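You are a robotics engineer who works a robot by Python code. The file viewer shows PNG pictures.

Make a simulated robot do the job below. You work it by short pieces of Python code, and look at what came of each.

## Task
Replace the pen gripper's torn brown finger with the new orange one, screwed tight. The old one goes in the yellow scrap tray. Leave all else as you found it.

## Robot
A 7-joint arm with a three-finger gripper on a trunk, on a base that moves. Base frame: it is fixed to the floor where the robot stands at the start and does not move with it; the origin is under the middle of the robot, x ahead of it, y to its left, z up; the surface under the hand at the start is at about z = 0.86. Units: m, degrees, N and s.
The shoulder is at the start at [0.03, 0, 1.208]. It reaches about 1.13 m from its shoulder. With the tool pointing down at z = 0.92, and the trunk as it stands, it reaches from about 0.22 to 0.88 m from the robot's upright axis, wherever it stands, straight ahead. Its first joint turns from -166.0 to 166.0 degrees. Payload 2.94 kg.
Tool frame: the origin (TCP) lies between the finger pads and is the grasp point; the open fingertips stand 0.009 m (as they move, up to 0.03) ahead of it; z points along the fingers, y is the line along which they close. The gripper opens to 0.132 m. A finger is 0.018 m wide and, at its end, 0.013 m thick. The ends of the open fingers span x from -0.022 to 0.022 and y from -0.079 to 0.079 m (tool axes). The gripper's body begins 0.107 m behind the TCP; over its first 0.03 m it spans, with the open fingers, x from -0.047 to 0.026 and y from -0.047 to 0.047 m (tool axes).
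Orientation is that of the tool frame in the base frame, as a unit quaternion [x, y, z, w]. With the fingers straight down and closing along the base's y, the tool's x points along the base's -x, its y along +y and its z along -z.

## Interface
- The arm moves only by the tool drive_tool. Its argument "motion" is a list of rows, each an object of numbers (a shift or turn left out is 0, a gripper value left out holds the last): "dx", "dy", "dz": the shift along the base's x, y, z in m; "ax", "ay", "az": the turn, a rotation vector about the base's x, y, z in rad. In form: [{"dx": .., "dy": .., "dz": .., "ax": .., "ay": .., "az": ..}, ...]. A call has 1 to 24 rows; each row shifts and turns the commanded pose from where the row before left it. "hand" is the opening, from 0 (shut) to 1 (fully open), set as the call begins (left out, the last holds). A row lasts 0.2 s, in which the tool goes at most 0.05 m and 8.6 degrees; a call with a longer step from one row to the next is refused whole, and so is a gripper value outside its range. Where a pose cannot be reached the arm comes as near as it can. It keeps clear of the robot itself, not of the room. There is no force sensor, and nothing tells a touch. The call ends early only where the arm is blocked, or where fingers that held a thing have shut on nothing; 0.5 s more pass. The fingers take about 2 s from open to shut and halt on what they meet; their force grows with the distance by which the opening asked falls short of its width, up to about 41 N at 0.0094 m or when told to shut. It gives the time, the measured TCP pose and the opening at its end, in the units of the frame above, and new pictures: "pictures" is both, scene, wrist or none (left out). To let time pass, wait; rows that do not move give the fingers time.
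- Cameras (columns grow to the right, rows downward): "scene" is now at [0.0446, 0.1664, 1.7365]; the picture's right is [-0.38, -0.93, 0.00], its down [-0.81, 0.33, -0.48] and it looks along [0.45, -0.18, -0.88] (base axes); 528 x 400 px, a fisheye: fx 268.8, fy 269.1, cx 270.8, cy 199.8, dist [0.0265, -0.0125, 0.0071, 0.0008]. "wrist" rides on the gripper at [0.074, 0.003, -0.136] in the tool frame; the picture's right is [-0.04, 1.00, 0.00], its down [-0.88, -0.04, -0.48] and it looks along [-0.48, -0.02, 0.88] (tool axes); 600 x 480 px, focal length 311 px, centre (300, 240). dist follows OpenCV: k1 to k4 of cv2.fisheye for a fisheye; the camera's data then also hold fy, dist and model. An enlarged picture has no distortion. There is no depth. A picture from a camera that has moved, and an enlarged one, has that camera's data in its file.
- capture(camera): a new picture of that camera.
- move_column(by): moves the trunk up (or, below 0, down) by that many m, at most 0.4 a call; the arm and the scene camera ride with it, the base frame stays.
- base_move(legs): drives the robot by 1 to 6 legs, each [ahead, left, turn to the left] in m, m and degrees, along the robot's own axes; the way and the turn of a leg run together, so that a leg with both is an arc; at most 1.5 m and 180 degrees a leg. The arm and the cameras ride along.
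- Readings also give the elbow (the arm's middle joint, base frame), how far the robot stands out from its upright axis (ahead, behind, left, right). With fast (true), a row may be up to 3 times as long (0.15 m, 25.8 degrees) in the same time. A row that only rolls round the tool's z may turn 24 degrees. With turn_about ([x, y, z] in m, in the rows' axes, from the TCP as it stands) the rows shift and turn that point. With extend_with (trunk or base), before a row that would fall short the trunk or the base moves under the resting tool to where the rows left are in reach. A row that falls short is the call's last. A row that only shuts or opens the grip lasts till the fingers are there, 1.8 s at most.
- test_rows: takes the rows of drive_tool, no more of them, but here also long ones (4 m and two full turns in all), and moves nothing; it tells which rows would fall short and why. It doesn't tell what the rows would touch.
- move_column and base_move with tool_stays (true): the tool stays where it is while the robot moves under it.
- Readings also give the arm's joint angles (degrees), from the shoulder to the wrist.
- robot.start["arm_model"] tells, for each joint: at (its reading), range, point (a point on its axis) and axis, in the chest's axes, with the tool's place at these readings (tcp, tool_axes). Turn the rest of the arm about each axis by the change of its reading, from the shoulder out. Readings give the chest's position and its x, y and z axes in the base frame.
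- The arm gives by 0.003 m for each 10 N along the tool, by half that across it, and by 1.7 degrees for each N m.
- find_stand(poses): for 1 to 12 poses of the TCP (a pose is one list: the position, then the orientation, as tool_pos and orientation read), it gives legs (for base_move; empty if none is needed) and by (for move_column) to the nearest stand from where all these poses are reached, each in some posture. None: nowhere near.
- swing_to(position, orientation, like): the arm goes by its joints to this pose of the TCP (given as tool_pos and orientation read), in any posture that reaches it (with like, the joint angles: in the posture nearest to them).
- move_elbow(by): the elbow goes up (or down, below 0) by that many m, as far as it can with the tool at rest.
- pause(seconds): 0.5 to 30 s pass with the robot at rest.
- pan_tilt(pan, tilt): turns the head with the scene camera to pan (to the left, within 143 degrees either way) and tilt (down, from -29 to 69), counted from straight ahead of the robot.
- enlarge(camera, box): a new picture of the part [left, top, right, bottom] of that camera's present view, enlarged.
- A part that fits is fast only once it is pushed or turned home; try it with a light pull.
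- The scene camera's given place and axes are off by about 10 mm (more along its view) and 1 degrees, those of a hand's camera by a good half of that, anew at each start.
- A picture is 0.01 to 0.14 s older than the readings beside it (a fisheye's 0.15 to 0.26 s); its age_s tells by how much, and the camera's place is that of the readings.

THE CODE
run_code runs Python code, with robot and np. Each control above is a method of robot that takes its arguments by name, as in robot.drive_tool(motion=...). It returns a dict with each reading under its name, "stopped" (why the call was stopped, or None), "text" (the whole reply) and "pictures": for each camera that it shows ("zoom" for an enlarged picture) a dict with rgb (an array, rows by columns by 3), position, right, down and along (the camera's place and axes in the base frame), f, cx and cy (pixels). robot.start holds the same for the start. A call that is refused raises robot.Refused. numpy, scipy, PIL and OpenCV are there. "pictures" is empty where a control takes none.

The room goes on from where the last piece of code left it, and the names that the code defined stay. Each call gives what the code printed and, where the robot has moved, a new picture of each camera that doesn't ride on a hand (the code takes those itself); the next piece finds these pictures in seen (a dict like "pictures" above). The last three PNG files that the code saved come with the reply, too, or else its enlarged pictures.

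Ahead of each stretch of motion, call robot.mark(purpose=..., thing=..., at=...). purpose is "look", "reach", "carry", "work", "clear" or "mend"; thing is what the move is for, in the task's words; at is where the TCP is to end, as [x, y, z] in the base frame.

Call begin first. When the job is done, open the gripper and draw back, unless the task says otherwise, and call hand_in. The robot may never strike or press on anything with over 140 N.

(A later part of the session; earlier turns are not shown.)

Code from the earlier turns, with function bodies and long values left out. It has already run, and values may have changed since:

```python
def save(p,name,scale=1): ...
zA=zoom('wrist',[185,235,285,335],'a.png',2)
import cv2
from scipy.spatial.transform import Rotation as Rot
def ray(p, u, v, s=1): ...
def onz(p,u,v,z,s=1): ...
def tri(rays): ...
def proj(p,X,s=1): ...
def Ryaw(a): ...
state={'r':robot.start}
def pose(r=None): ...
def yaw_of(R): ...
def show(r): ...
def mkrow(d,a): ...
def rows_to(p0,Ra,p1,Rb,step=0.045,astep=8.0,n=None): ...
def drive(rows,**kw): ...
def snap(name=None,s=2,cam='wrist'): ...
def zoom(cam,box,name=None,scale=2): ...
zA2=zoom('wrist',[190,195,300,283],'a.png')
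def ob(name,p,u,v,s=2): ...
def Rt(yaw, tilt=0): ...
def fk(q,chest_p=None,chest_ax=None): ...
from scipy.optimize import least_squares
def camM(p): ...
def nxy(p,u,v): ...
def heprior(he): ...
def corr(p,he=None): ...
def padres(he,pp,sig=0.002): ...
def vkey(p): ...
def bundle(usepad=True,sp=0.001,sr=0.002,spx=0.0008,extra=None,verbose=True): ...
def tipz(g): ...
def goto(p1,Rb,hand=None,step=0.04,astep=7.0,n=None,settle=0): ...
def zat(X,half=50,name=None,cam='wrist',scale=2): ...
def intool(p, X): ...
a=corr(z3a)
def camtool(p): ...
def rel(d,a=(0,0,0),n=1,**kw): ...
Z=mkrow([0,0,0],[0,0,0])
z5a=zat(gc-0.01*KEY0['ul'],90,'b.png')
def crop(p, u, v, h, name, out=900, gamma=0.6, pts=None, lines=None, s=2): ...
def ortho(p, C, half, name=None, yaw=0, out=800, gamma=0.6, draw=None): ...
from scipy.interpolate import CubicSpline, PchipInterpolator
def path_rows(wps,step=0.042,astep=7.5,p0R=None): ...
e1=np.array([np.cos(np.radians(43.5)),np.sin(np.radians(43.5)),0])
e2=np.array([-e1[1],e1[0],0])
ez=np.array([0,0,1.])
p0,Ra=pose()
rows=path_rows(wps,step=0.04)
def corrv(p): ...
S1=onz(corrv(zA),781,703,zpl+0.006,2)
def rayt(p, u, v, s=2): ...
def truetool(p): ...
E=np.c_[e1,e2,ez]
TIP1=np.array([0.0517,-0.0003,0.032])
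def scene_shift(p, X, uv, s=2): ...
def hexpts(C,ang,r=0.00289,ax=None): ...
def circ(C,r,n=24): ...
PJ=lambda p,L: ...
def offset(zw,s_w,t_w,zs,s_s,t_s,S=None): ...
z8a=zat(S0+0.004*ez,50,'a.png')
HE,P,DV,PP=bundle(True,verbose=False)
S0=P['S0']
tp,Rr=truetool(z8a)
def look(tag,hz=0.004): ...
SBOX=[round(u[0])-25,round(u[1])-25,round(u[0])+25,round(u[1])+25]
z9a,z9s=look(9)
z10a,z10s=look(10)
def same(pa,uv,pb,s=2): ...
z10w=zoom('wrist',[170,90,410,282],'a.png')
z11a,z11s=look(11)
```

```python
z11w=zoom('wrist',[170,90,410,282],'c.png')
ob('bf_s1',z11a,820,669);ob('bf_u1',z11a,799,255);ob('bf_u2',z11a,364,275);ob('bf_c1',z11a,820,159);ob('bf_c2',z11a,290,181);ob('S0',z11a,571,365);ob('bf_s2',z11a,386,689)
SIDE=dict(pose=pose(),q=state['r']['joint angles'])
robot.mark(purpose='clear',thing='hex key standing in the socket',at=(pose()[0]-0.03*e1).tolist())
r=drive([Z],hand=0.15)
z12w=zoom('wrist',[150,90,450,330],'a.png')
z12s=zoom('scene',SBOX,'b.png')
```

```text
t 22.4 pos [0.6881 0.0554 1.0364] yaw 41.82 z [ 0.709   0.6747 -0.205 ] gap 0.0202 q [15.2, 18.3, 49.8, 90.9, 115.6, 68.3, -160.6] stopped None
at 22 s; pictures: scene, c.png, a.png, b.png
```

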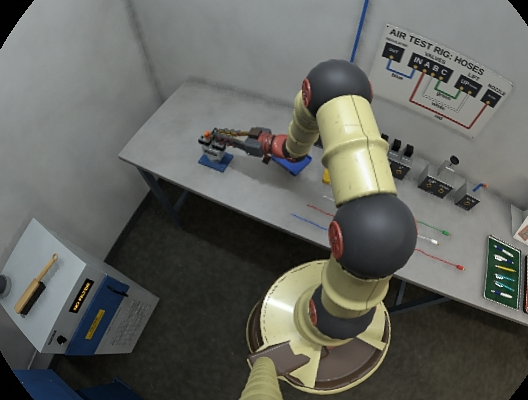

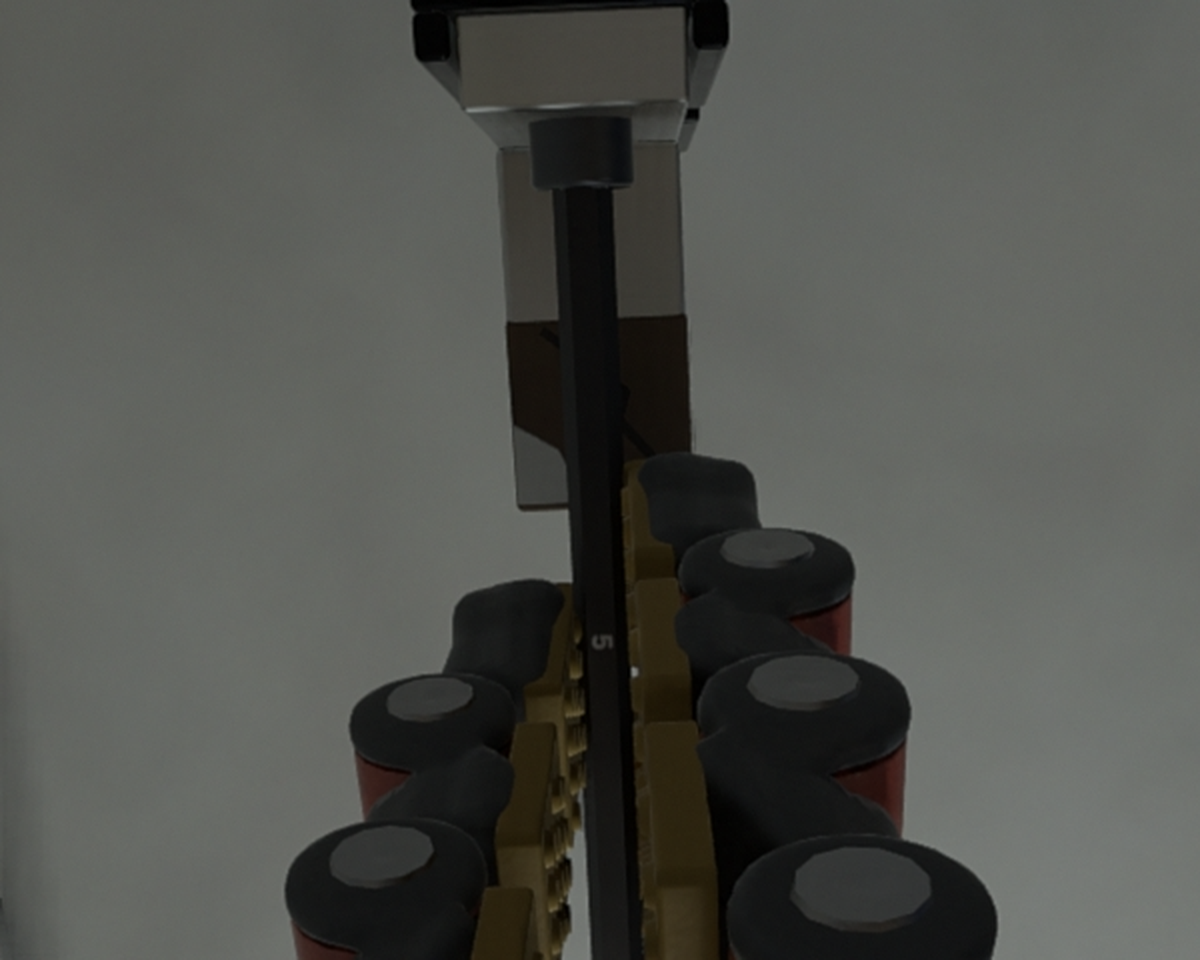

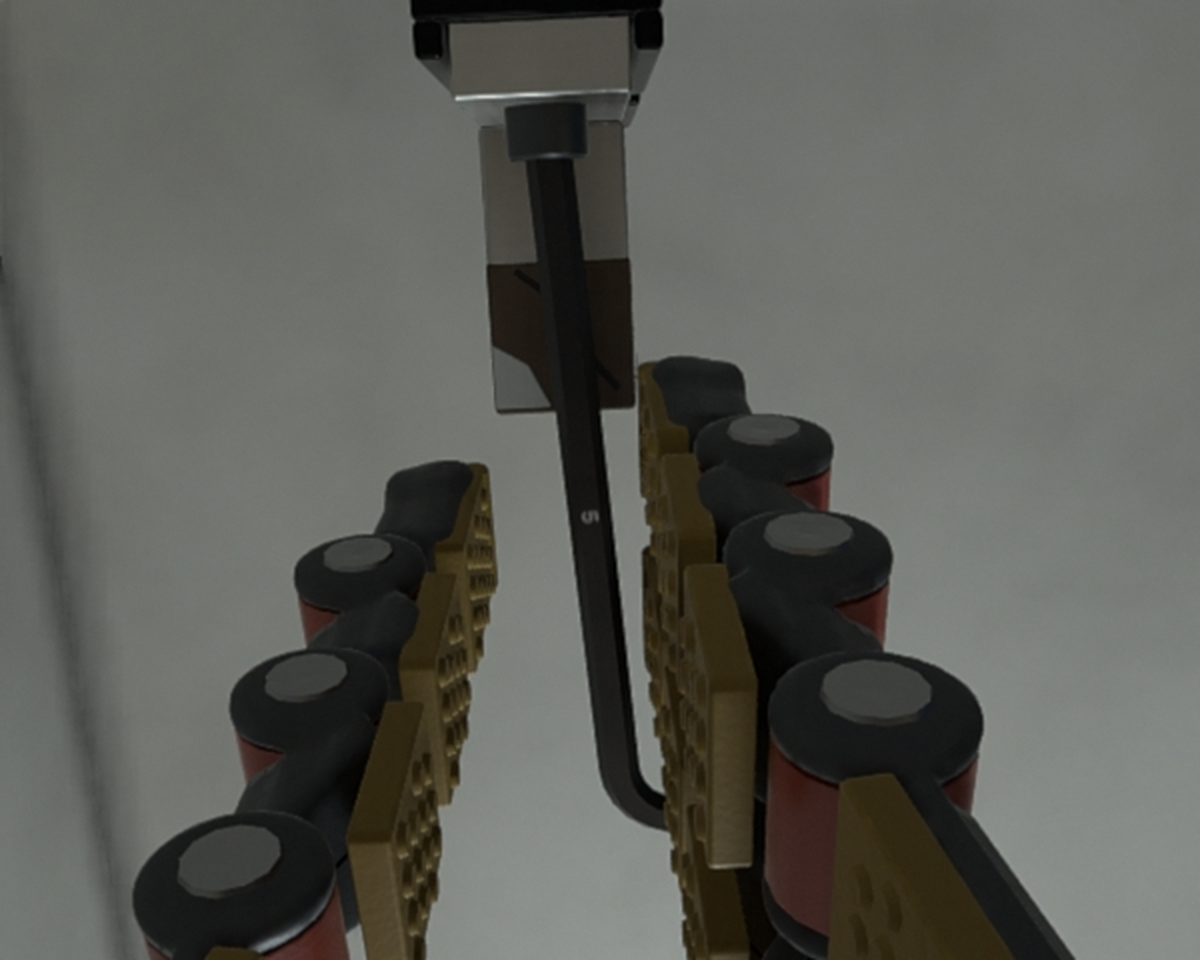

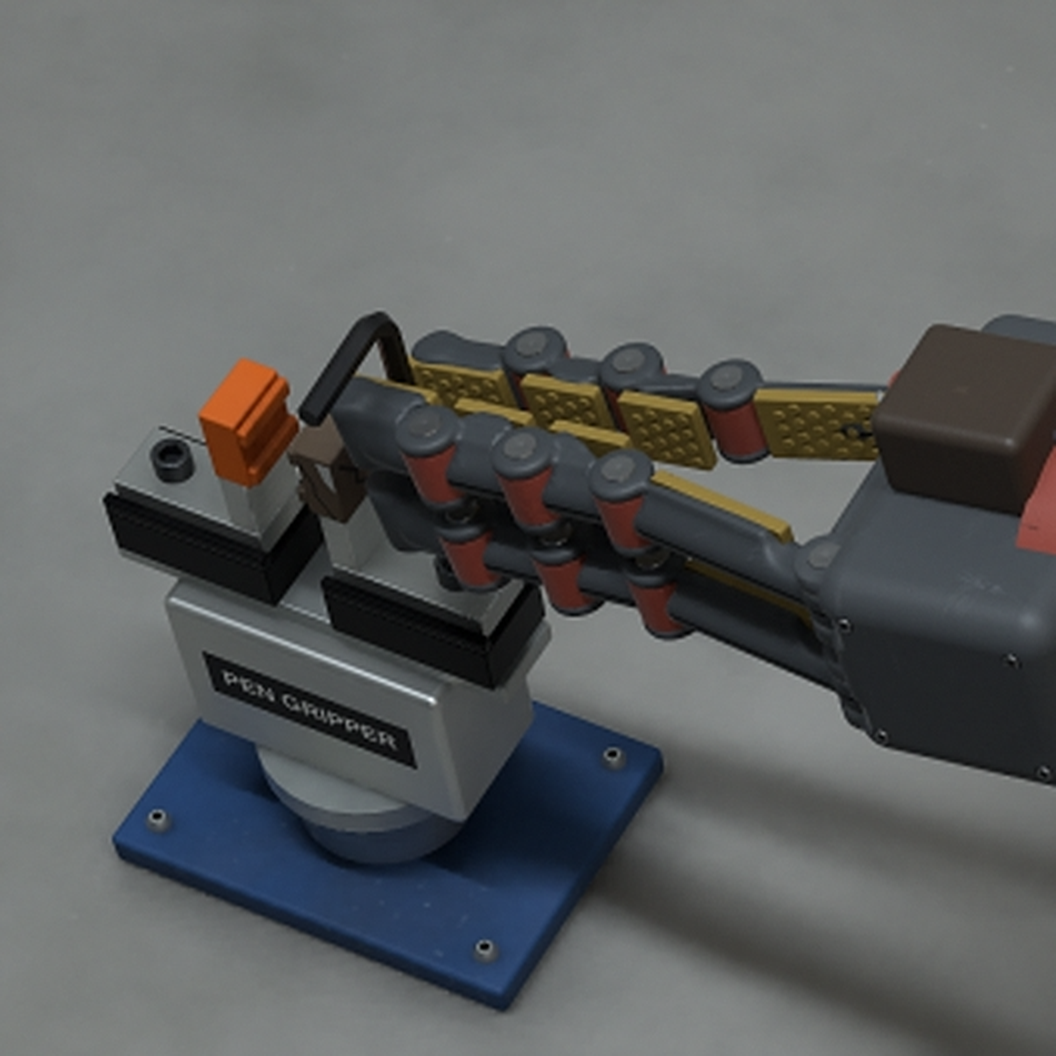

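```python
import time
time.sleep(1.5)
z13w=zoom('wrist',[150,90,450,330],'a.png')
print(robot.capture(camera='wrist')['time'],np.abs(cv2.GaussianBlur(z13w['rgb'],(5,5),0).astype(int)-cv2.GaussianBlur(z12w['rgb'],(5,5),0)).max())
HE,P,DV,PP=bundle(True,verbose=False); S0=P['S0']; print(S0)
tp,Rr=truetool(z11a); print('tip by TIP1',(tp+Rr.apply(TIP1)-S0)@E*1e3)
def onplane(p,u,v,X0,nrm,s=2):
    o,d=ray(p,u,v,s); return o+d*((X0-o)@nrm)/(d@nrm)
a=scene_shift(corr(z12w),S0,(549,156))
for uv in [(550,165),(590,517),(616,755),(666,815)]: print((onplane(a,*uv,S0,e1)-S0)@E*1e3)
def smooth_rows(pts,Rb,n,fr=None,p0R=None):
    # spline through pts (first = now), rotation by slerp with fractions fr at the pts
    p,R=p0R or pose(); pts=np.array([p]+[np.array(q) for q in pts]); m=len(pts)
    tt=np.linspace(0,1,m); fr=tt if fr is None else np.r_[0,fr]
    ss=np.linspace(0,1,n+1); X=PchipInterpolator(tt,pts)(ss); F=PchipInterpolator(tt,fr)(ss)
    a=(Rb*R.inv()).as_rotvec() if isinstance(Rb,Rot) else np.array(Rb)
    rows=[mkrow(X[i+1]-X[i],a*(F[i+1]-F[i])) for i in range(n)]
    print('max step',np.linalg.norm(np.diff(X,axis=0),axis=1).max(),np.degrees(np.linalg.norm(a))*np.diff(F).max())
    return rows
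TIPV=np.array([-0.011,0,0.110])
Rg=Rt(-46.5,-4); print(Rg.apply([0,0,-1])@E)
pg=S0-0.0036*ez-Rg.apply(TIPV); print(pg)
p0,Ra=pose()
rows=smooth_rows([p0-0.028*e1+0.01*ez,p0-0.035*e1+0.065*ez,p0-0.01*e1+0.105*ez+0.008*e2,pg+0.048*ez-0.005*e1,pg+0.035*ez],Rg,22,fr=[0.02,0.27,0.54,0.8,1])
print(robot.test_rows(motion=rows)['text'])
```

```text
Traceback (most recent call last):
  File "code32", line 5, in <module>
    print(robot.capture(camera='wrist')['time'],np.abs(cv2.GaussianBlur(z13w['rgb'],(5,5),0).astype(int)-cv2.GaussianBlur(z12w['rgb'],(5,5),0)).max())
          ~~~~~~~~~~~~~~~~~~~~~~~~~~~~~^^^^^^^^
KeyError: 'time'
at 22 s; pictures: a.png
```

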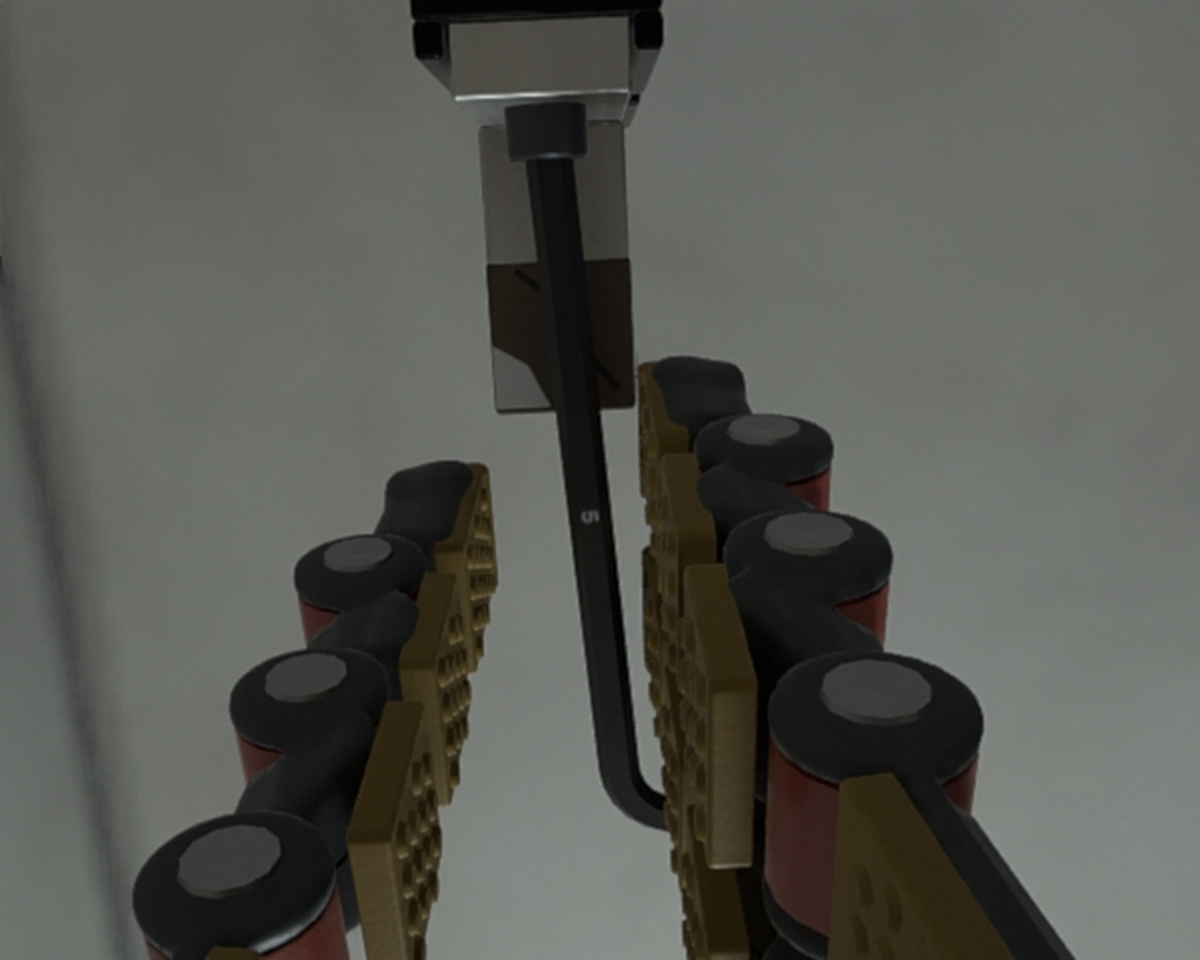

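```python
HE,P,DV,PP=bundle(True,verbose=False); S0=P['S0']; print(S0)
tp,Rr=truetool(z11a); print('tip by TIP1',(tp+Rr.apply(TIP1)-S0)@E*1e3)
def onplane(p,u,v,X0,nrm,s=2):
    o,d=ray(p,u,v,s); return o+d*((X0-o)@nrm)/(d@nrm)
a=scene_shift(corr(z12w),S0,(549,156))
for uv in [(550,165),(590,517),(616,755),(666,815)]: print((onplane(a,*uv,S0,e1)-S0)@E*1e3)
def smooth_rows(pts,Rb,n,fr=None,p0R=None):
    p,R=p0R or pose(); pts=np.array([p]+[np.array(q) for q in pts]); m=len(pts)
    tt=np.linspace(0,1,m); fr=tt if fr is None else np.r_[0,fr]
    ss=np.linspace(0,1,n+1); X=PchipInterpolator(tt,pts)(ss); F=PchipInterpolator(tt,fr)(ss)
    a=(Rb*R.inv()).as_rotvec() if isinstance(Rb,Rot) else np.array(Rb)
    rows=[mkrow(X[i+1]-X[i],a*(F[i+1]-F[i])) for i in range(n)]
    print('max step',np.linalg.norm(np.diff(X,axis=0),axis=1).max(),np.degrees(np.linalg.norm(a))*np.diff(F).max())
    return rows
TIPV=np.array([-0.011,0,0.110])
Rg=Rt(-46.5,-4); print(Rg.apply([0,0,-1])@E)
pg=S0-0.0036*ez-Rg.apply(TIPV); print(pg)
p0,Ra=pose()
rows=smooth_rows([p0-0.028*e1+0.008*ez,p0-0.035*e1+0.065*ez,p0-0.01*e1+0.108*ez+0.008*e2,pg+0.052*ez-0.005*e1,pg+0.035*ez],Rg,24,fr=[0.0,0.25,0.5,0.76,1])
print(robot.test_rows(motion=rows)['text'])
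def trace(rows,p0R=None):
    p,R=p0R or pose(); out=[]
    for w in rows:
        p=p+[w['dx'],w['dy'],w['dz']]; R=Rot.from_rotvec([w['ax'],w['ay'],w['az']])*R; out.append((p,R))
    return out
def fingerpts(g):
    pts=[]
    for z in np.linspace(-0.06,tipz(g),10):
        th=0.013 if z>0.012 else 0.021
        for y in (g/2,g/2+th/2,g/2+th):
            pts+=[(x,y,z) for x in np.linspace(-0.022,0.022,9)]+[(x,-y,z) for x in (-0.009,0,0.009)]
    return np.array(pts)
keyp=np.array([pg+Rg.apply(TIPV-[0,0,s]) for s in np.linspace(0,0.092,30)]+[pg+Rg.apply(TIPV+[s,0,-0.092]) for s in np.linspace(0,0.033,12)])
from scipy.spatial.distance import cdist
print([round(cdist(p+R.apply(fingerpts(0.03)),keyp).min()*1e3) for p,R in trace(rows)])
```

```text
HE mm [-2.3907  2.6608 10.2057] deg [ 0.0977  0.6431 -0.1641] f -0.0002615177503310138 sd [0.6791 0.2937 1.1275 3.0218 1.9665 1.2709 2.6865] cost 36.212272219604756 151
[0.7025 0.0689 0.9832]
tip by TIP1 [ 1.5576 -0.1531 -3.5092]
[0.     0.0638 1.0221]
[-0.      2.8859 44.3886]
[ 0.      4.93   78.0011]
[ 0.     11.5452 87.3765]
[-0.      0.0698  0.9976]
[0.6897 0.0824 1.0886]
max step 0.014815286520738925 7.467186923556296
every row is in reach
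[11, 10, 12, 15, 17, 16, 17, 21, 25, 29, 32, 37, 42, 44, 44, 43, 42, 40, 39, 38, 36, 33, 31, 28]
at 22 s; pictures: scene
```

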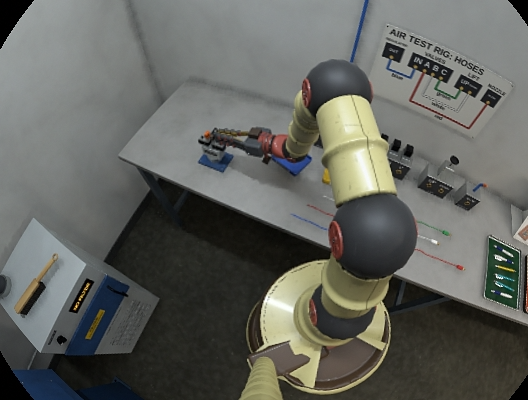

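```python
robot.mark(purpose='reach',thing='short arm of the hex key, from above',at=pg.tolist())
r=drive(rows,hand=0.19)
w14=snap('w.png')
z14=zat(S0+0.04*ez+0.01*e2,80,'a.png')
z14s=zat(S0+0.07*ez,35,'b.png',cam='scene')
```

```text
t 28.7 pos [0.6914 0.0813 1.1229] yaw -46.45 z [ 0.0423 -0.0486 -0.9979] gap 0.0249 q [-8.2, 38.4, -13.5, 95.5, -3.8, 57.2, 56.7] stopped None
at 29 s; pictures: scene, w.png, a.png, b.png
```

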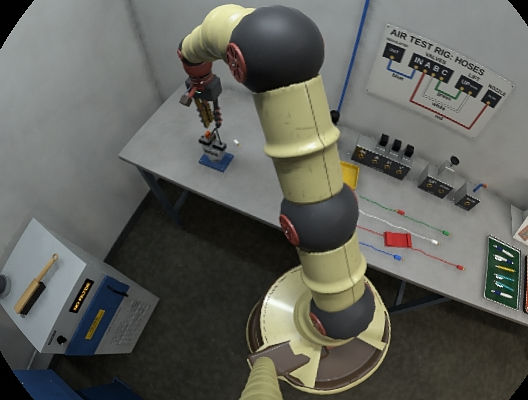

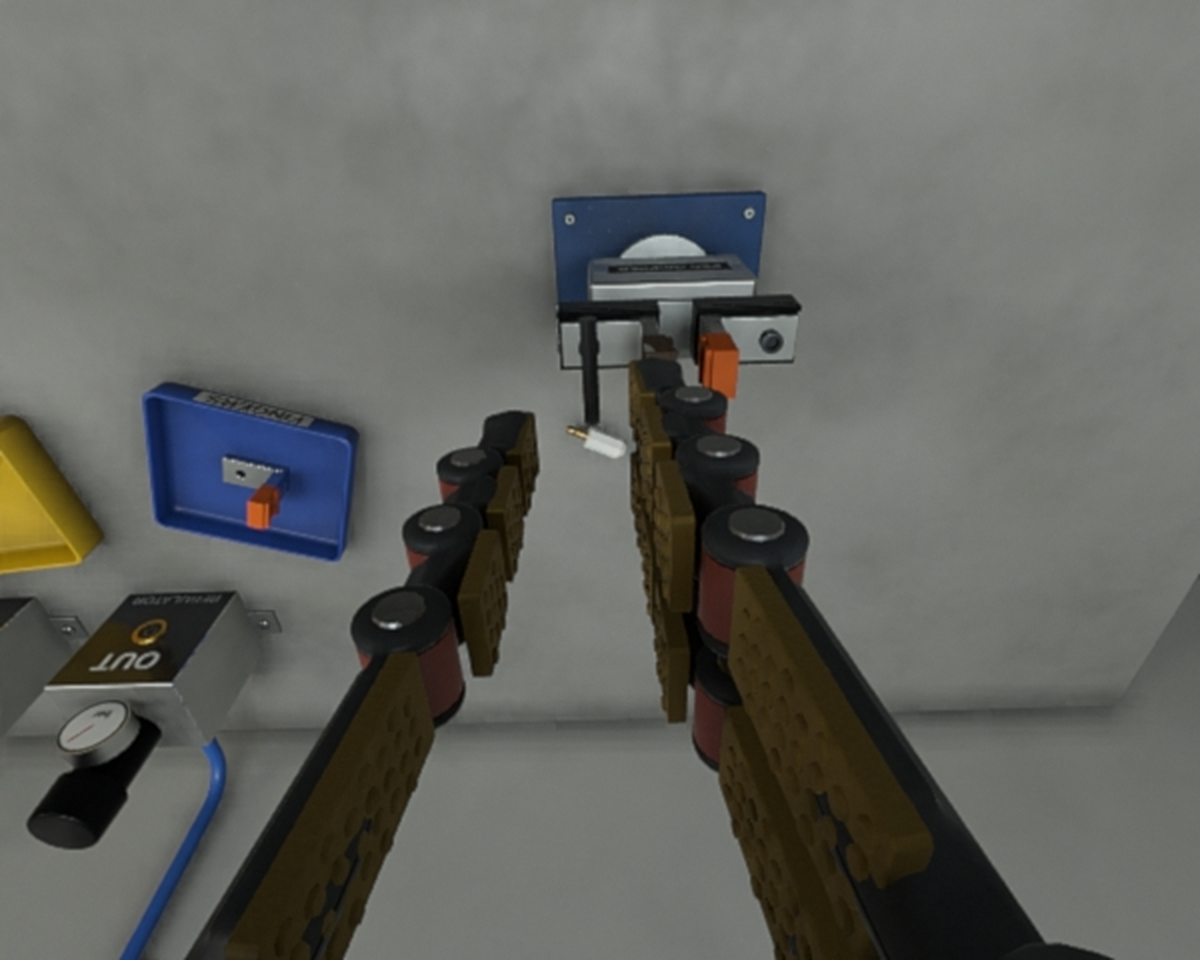

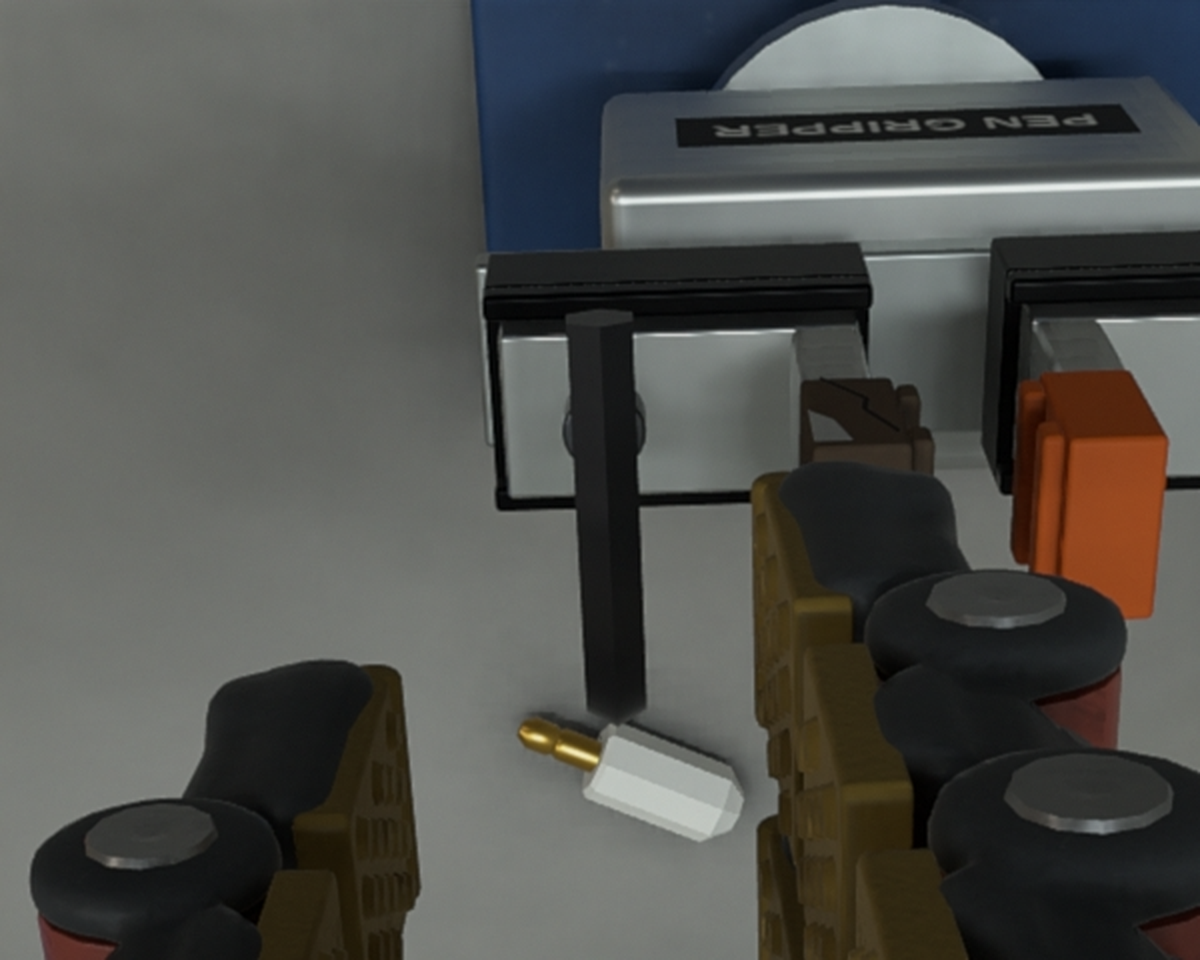

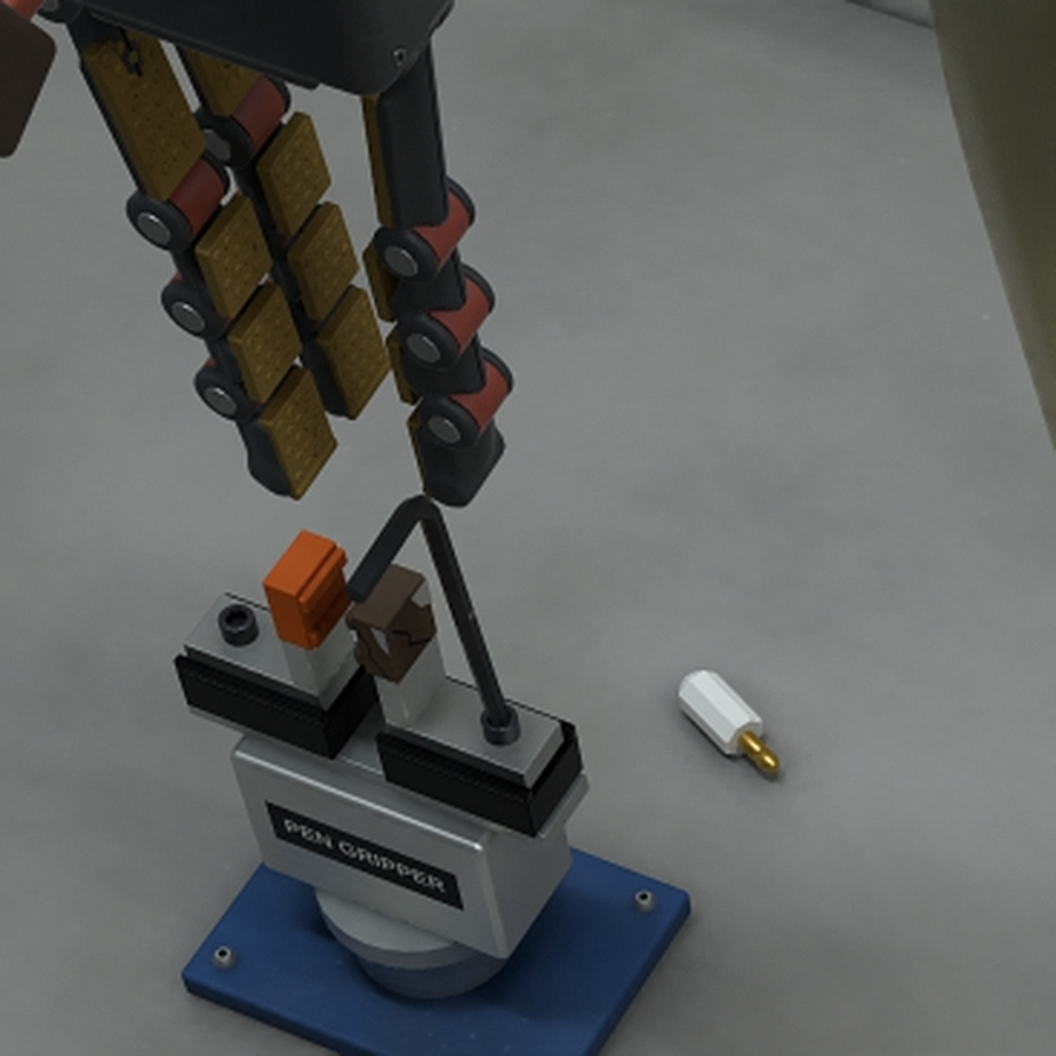

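```python
z14o=zat(S1-0.01*e1,50,'a.png')
z14n=zat(P['nf_u1'],50,'b.png')
z14b=zoom('wrist',[270,80,390,176],'c.png')
z14y=zoom('wrist',[0,200,110,288])
```

```text
at 29 s; pictures: a.png, b.png, c.png
```

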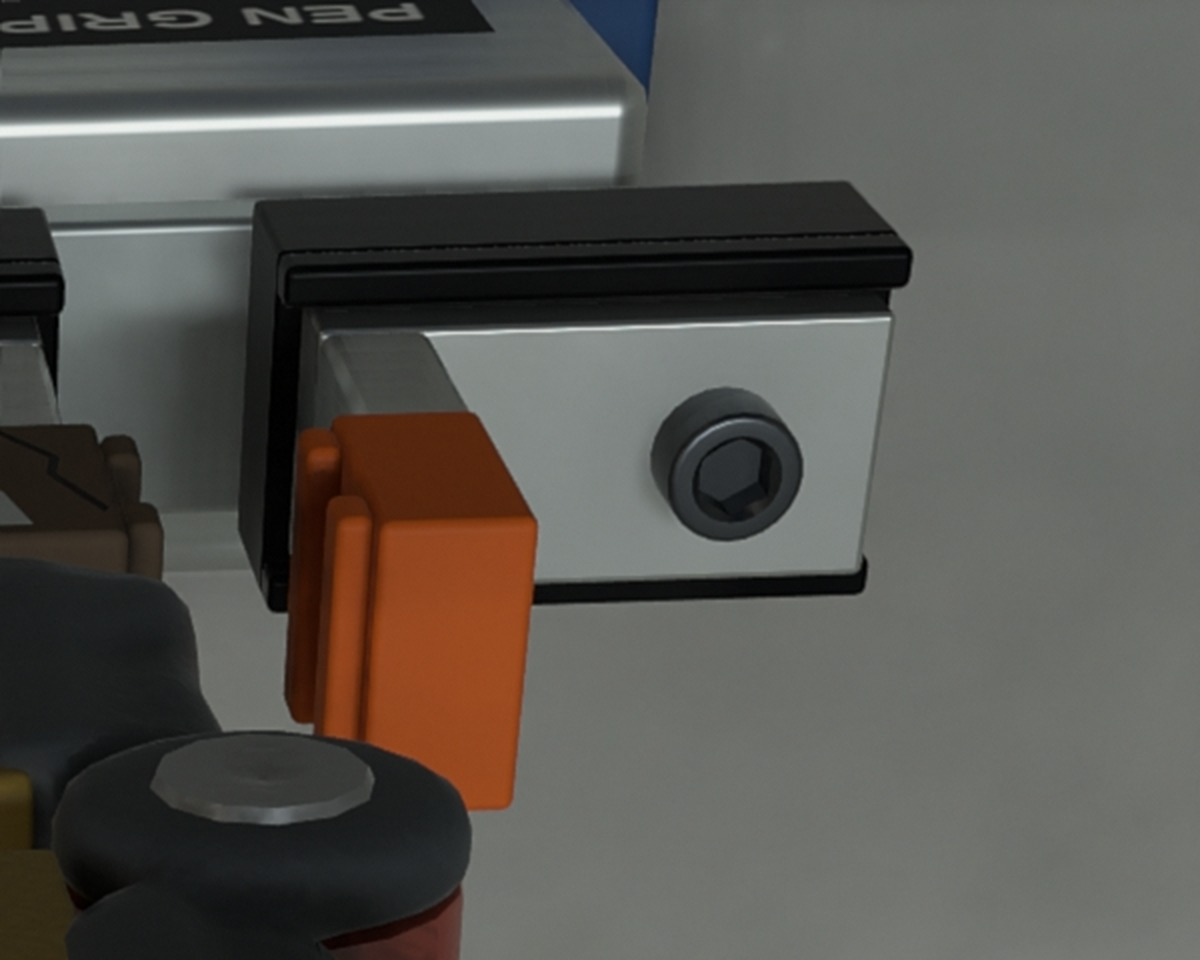

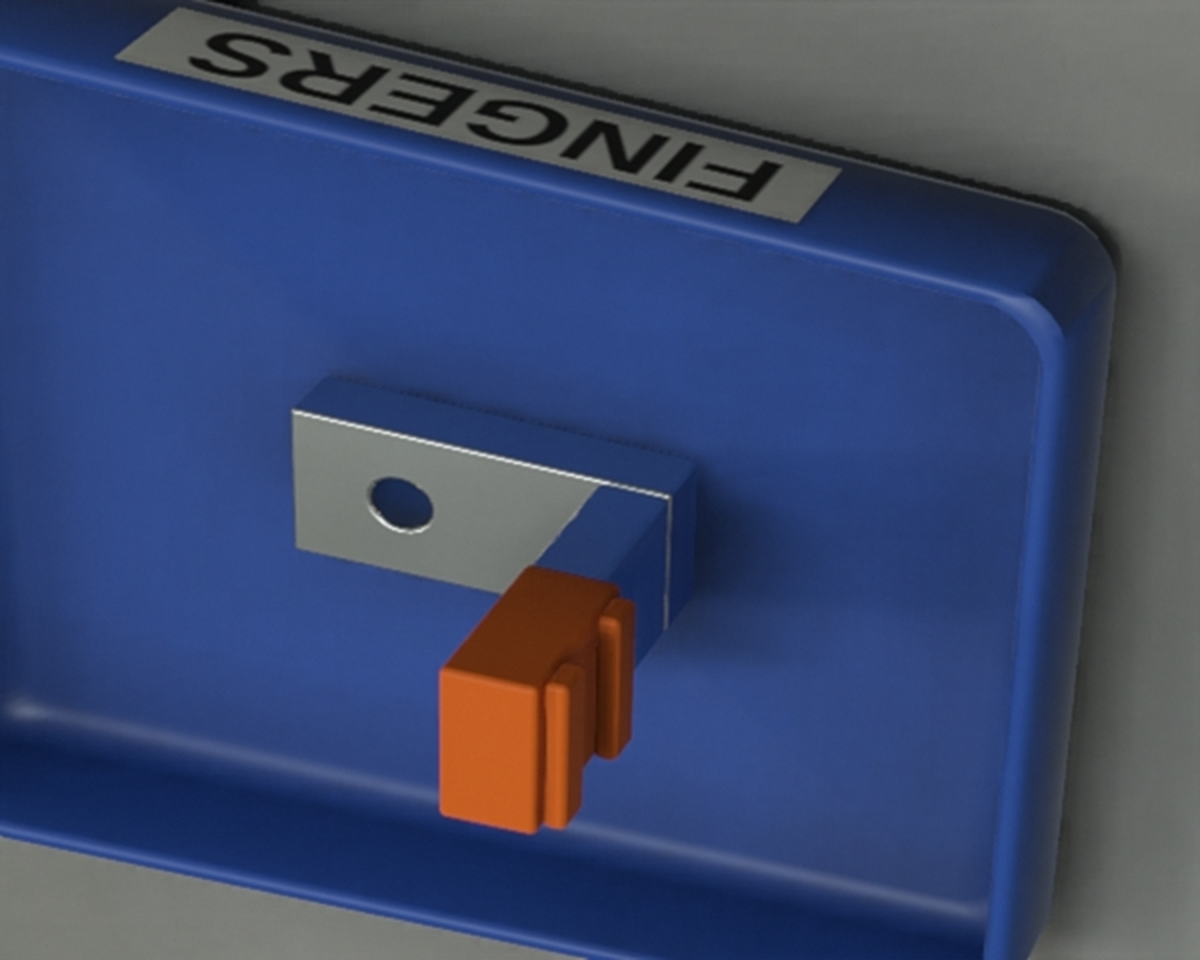

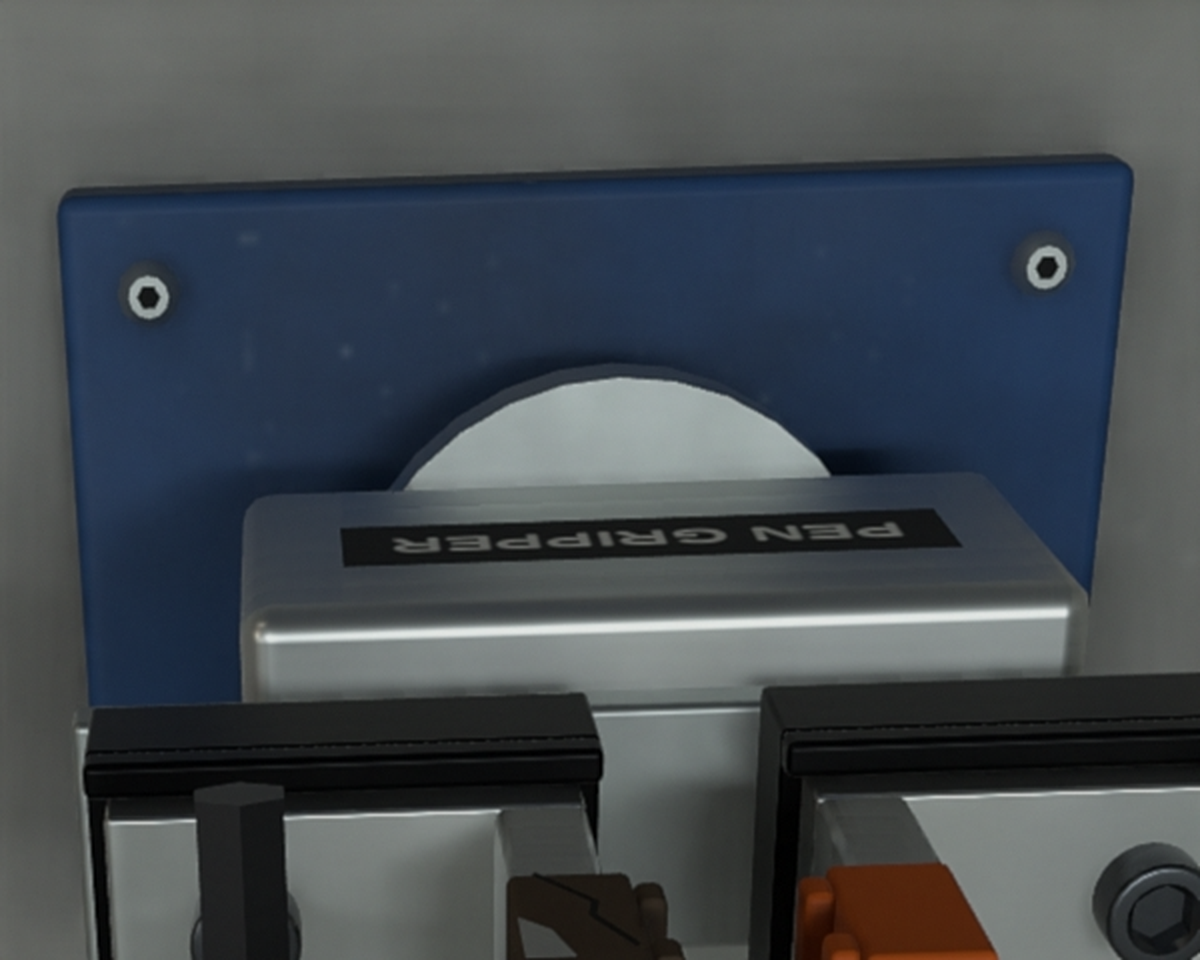

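```python
ob('boltA',z14b,148,297);ob('boltC',z14b,1046.5,267);ob('boltC',zA2,993,640)
ob('lab1',z14b,341,529);ob('lab2',z14b,343,567);ob('lab3',z14b,933,508);ob('lab4',z14b,964,546)
ob('lab1',zA2,448,526);ob('lab2',zA2,426,586);ob('lab3',zA2,795,798);ob('lab4',zA2,785,862)
ob('S1',zA,781,702);ob('S1',z14o,734,479)
ob('of_c1',zA,896,680);ob('of_c1',z14o,893,316);ob('of_c2',zA,802,757);ob('of_c2',z14o,859,573)
ob('of_t1',zA,668,741);ob('of_t1',z14o,537,520);ob('of_t2',zA,567,826);ob('of_t2',z14o,513,808)
ob('bf_c1',z14b,104,823);ob('bf_c2',z14,509,497);ob('bf_s1',z14b,509,877)
ob('nf_c1',z14n,293,409);ob('nf_c2',z14n,296,547);ob('nf_hole',z14n,401,505);ob('nf_t1',z14n,441,669);ob('nf_t2',z14n,440,815);ob('nf_t3',z14n,536,832);ob('nf_u1',z14n,602,483);ob('nf_u2',z14n,670,497);ob('nf_s1',z14n,528,566)
HE,P,DV,PP=bundle(True,verbose=False); S0=P['S0']; S1=P['S1']
print(S0,S1,np.degrees(np.arctan2(*(S1-S0)[1::-1])),DV[vkey(z14)]*1e3)
for k in P:
    if k[:2] in('bf','of','S1','bo','la'): print(k,P[k],(P[k]-S0)@E*1e3)
a=corrv(z14); tp,Rr=truetool(z14)
kend=onz(a,600,317,S0[2]-0.0036+0.092*0.998-0.033*0.063,2); print('short end',(kend-S0)@E*1e3,Rr.inv().apply(kend-tp))
kb=onz(a,615,660,S0[2]+0.089,2); print((kb-S0)@E*1e3,Rr.inv().apply(kb-tp))
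print('tip in tool',Rr.inv().apply(S0-0.0036*ez-tp))
```

```text
HE mm [-2.3141  2.5957 10.4229] deg [ 0.0406  0.6719 -0.1498] f -0.00040565588214963545 sd [0.611  0.2539 0.9829 2.3107 1.6774 1.096  2.501 ] cost 44.5061756172849 187
[0.7028 0.0692 0.9833] [0.7612 0.1239 0.9828] 43.157528303297426 [ 0.5366  0.1657 -0.859  -0.3527  0.0137 -1.2929]
boltA [0.6714 0.0877 0.8724] [ -10.008    35.0526 -110.9583]
boltB [0.7192 0.0367 0.8727] [ -10.4935  -34.8408 -110.5748]
bf_t1 [0.7121 0.0918 1.0162] [22.3437 10.0039 32.8504]
bf_t2 [0.7259 0.0771 1.0159] [ 22.2483 -10.1481  32.5448]
bf_s1 [0.7121 0.0916 0.9957] [22.2661  9.8832 12.4135]
bf_u1 [0.7123 0.0915 0.9778] [22.2786  9.6171 -5.4816]
bf_u2 [0.7256 0.0772 0.9778] [22.1368 -9.8452 -5.5295]
bf_c1 [0.6875 0.0682 0.9774] [-11.7405   9.7875  -5.8965]
bf_c2 [0.7006 0.0541 0.9774] [-11.9137  -9.3937  -5.917 ]
bf_s2 [0.7257 0.0769 0.9958] [ 21.9543 -10.1322  12.4576]
bf_w [0.7212 0.0796 1.0099] [20.551  -5.0722 26.5319]
boltC [0.7444 0.1562 0.8719] [  90.1205   34.4863 -111.4734]
lab1 [0.6962 0.0908 0.9194] [ 10.1769  20.2559 -63.9345]
lab2 [0.6961 0.0909 0.9352] [ 10.1284  20.4283 -48.1368]
lab3 [0.7395 0.1319 0.9201] [ 69.8537  20.2676 -63.2328]
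lab4 [0.74   0.132  0.9346] [ 70.2516  19.9969 -48.7407]
S1 [0.7612 0.1239 0.9828] [80.0425 -0.4784 -0.5036]
of_c1 [0.7633 0.1391 0.9764] [92.0599  9.0692 -6.9112]
of_c2 [0.7768 0.1248 0.9766] [ 91.9821 -10.6043  -6.712 ]
of_t1 [0.7383 0.1163 1.0164] [58.2427  9.7663 33.0449]
of_t2 [0.7526 0.1016 1.0155] [ 58.4828 -10.7071  32.2024]
short end [ 2.1568 41.2779 86.137 ] [0.0279 0.0023 0.0518]
[ 2.1524 13.9748 89.    ] [0.0005 0.0023 0.0507]
tip in tool [-0.0074  0.0005  0.144 ]
at 29 s; pictures: none, as the robot has not moved
```

```python
d=Rr.apply([0.0063,0.0007,0.0338]); a_=Rr.apply([0,np.radians(-1.2),0])
r=rel(d,a_,n=3)
z15=zat(S0+0.04*ez+0.01*e2+0.02*e1,90,'a.png')
```

```text
t 30.3 pos [0.688  0.0864 1.0887] yaw -46.71 z [ 0.0583 -0.0665 -0.9961] gap 0.0249 q [-9.2, 39.0, -11.7, 97.4, -5.4, 52.5, 58.9] stopped None
at 30 s; pictures: scene, a.png
```

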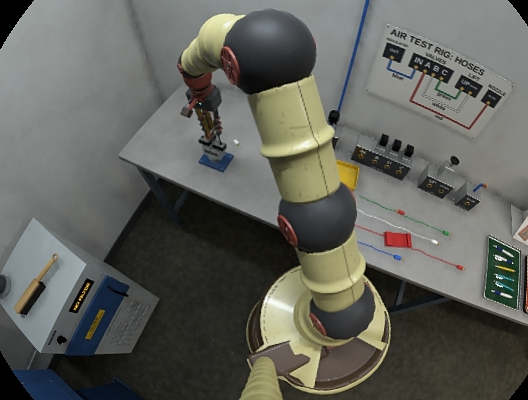

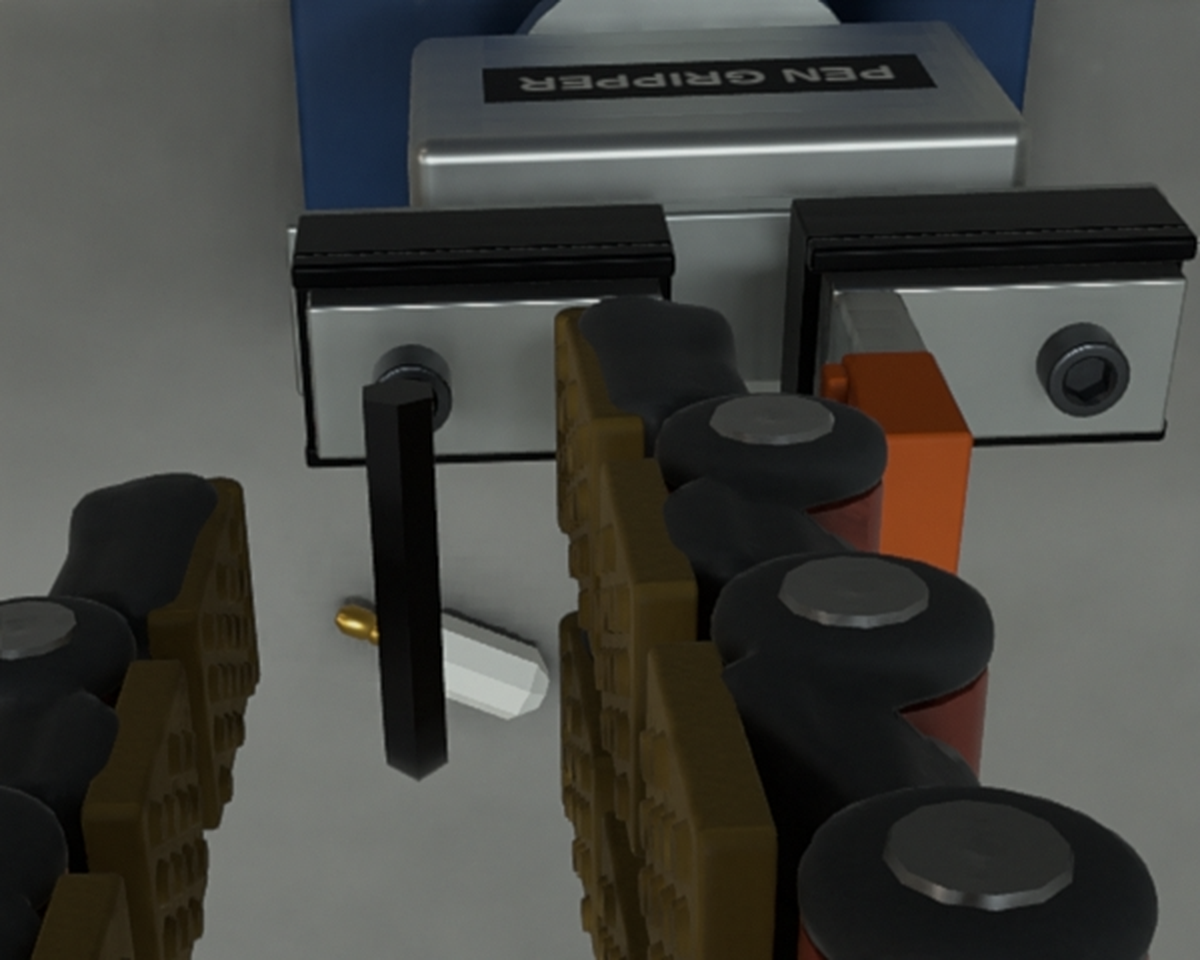

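```python
def pnp(obs,sp=0.001,sr=0.002,quiet=False):
    # obs: (pic,name or point,u,v) in 2x px, all from one pose
    def f(x):
        out=[]
        for p,k,u,v in obs:
            X=P[k] if isinstance(k,str) else k
            q=corr(p); d=(Rot.from_rotvec(x[3:]).as_matrix()@camM(q)).T@(X-q['position']-x[:3])
            out+=list((d[:2]/d[2]-nxy(q,u/2,v/2))/max(0.0007,0.7/p['f']))
        return np.r_[out,x[:3]/sp,x[3:]/sr]
    s=least_squares(f,np.zeros(6),x_scale=0.001); DV[vkey(obs[0][0])]=s.x
    if not quiet: print('pnp',s.x[:3]*1e3,np.degrees(s.x[3:]),'res',np.abs(s.fun[:-6]).max().round(1))
    return truetool(obs[0][0])
tp,Rr=pnp([(z15,'lab1',483,69),(z15,'lab2',485,103),(z15,'lab3',916,54),(z15,'lab4',938,86),(z15,'S1',1089,380),(z15,'bf_c1',309,311),(z15,'of_c1',1184,279)])
print('tip in tool',Rr.inv().apply(S0-0.0036*ez-tp))
X,e=tri([ray(corrv(z14),600,317,2),ray(corrv(z15),398,392,2)]); print(X,e,(X-S0)@E*1e3,Rr.inv().apply(X-tp))
X=onz(corrv(z15),398,392,S0[2]+0.0852,2); print((X-S0)@E*1e3,Rr.inv().apply(X-tp))
r=drive([Z],hand=0.0)
z16=zat(S0+0.04*ez+0.01*e2+0.02*e1,90,'a.png')
z16s=zat(S0+0.07*ez,35,'b.png',cam='scene')
```

```text
pnp [-0.4278  0.3866  0.9886] [-0.0102 -0.033  -0.0916] res 1.6
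tip in tool [-0.0132 -0.001   0.1112]
[0.6757 0.1007 1.0702] [0.0001, 0.0001] [ 2.1016 41.5327 86.9082] [0.0203 0.0007 0.0175]
[ 1.9593 40.755  85.2   ] [0.0197 0.0006 0.0192]
t 31.7 pos [0.6877 0.0861 1.089 ] yaw -46.71 z [ 0.0583 -0.0665 -0.9961] gap 0.0048 q [-9.1, 38.9, -11.7, 97.4, -5.4, 52.5, 58.9] stopped None
at 32 s; pictures: scene, a.png, b.png
```

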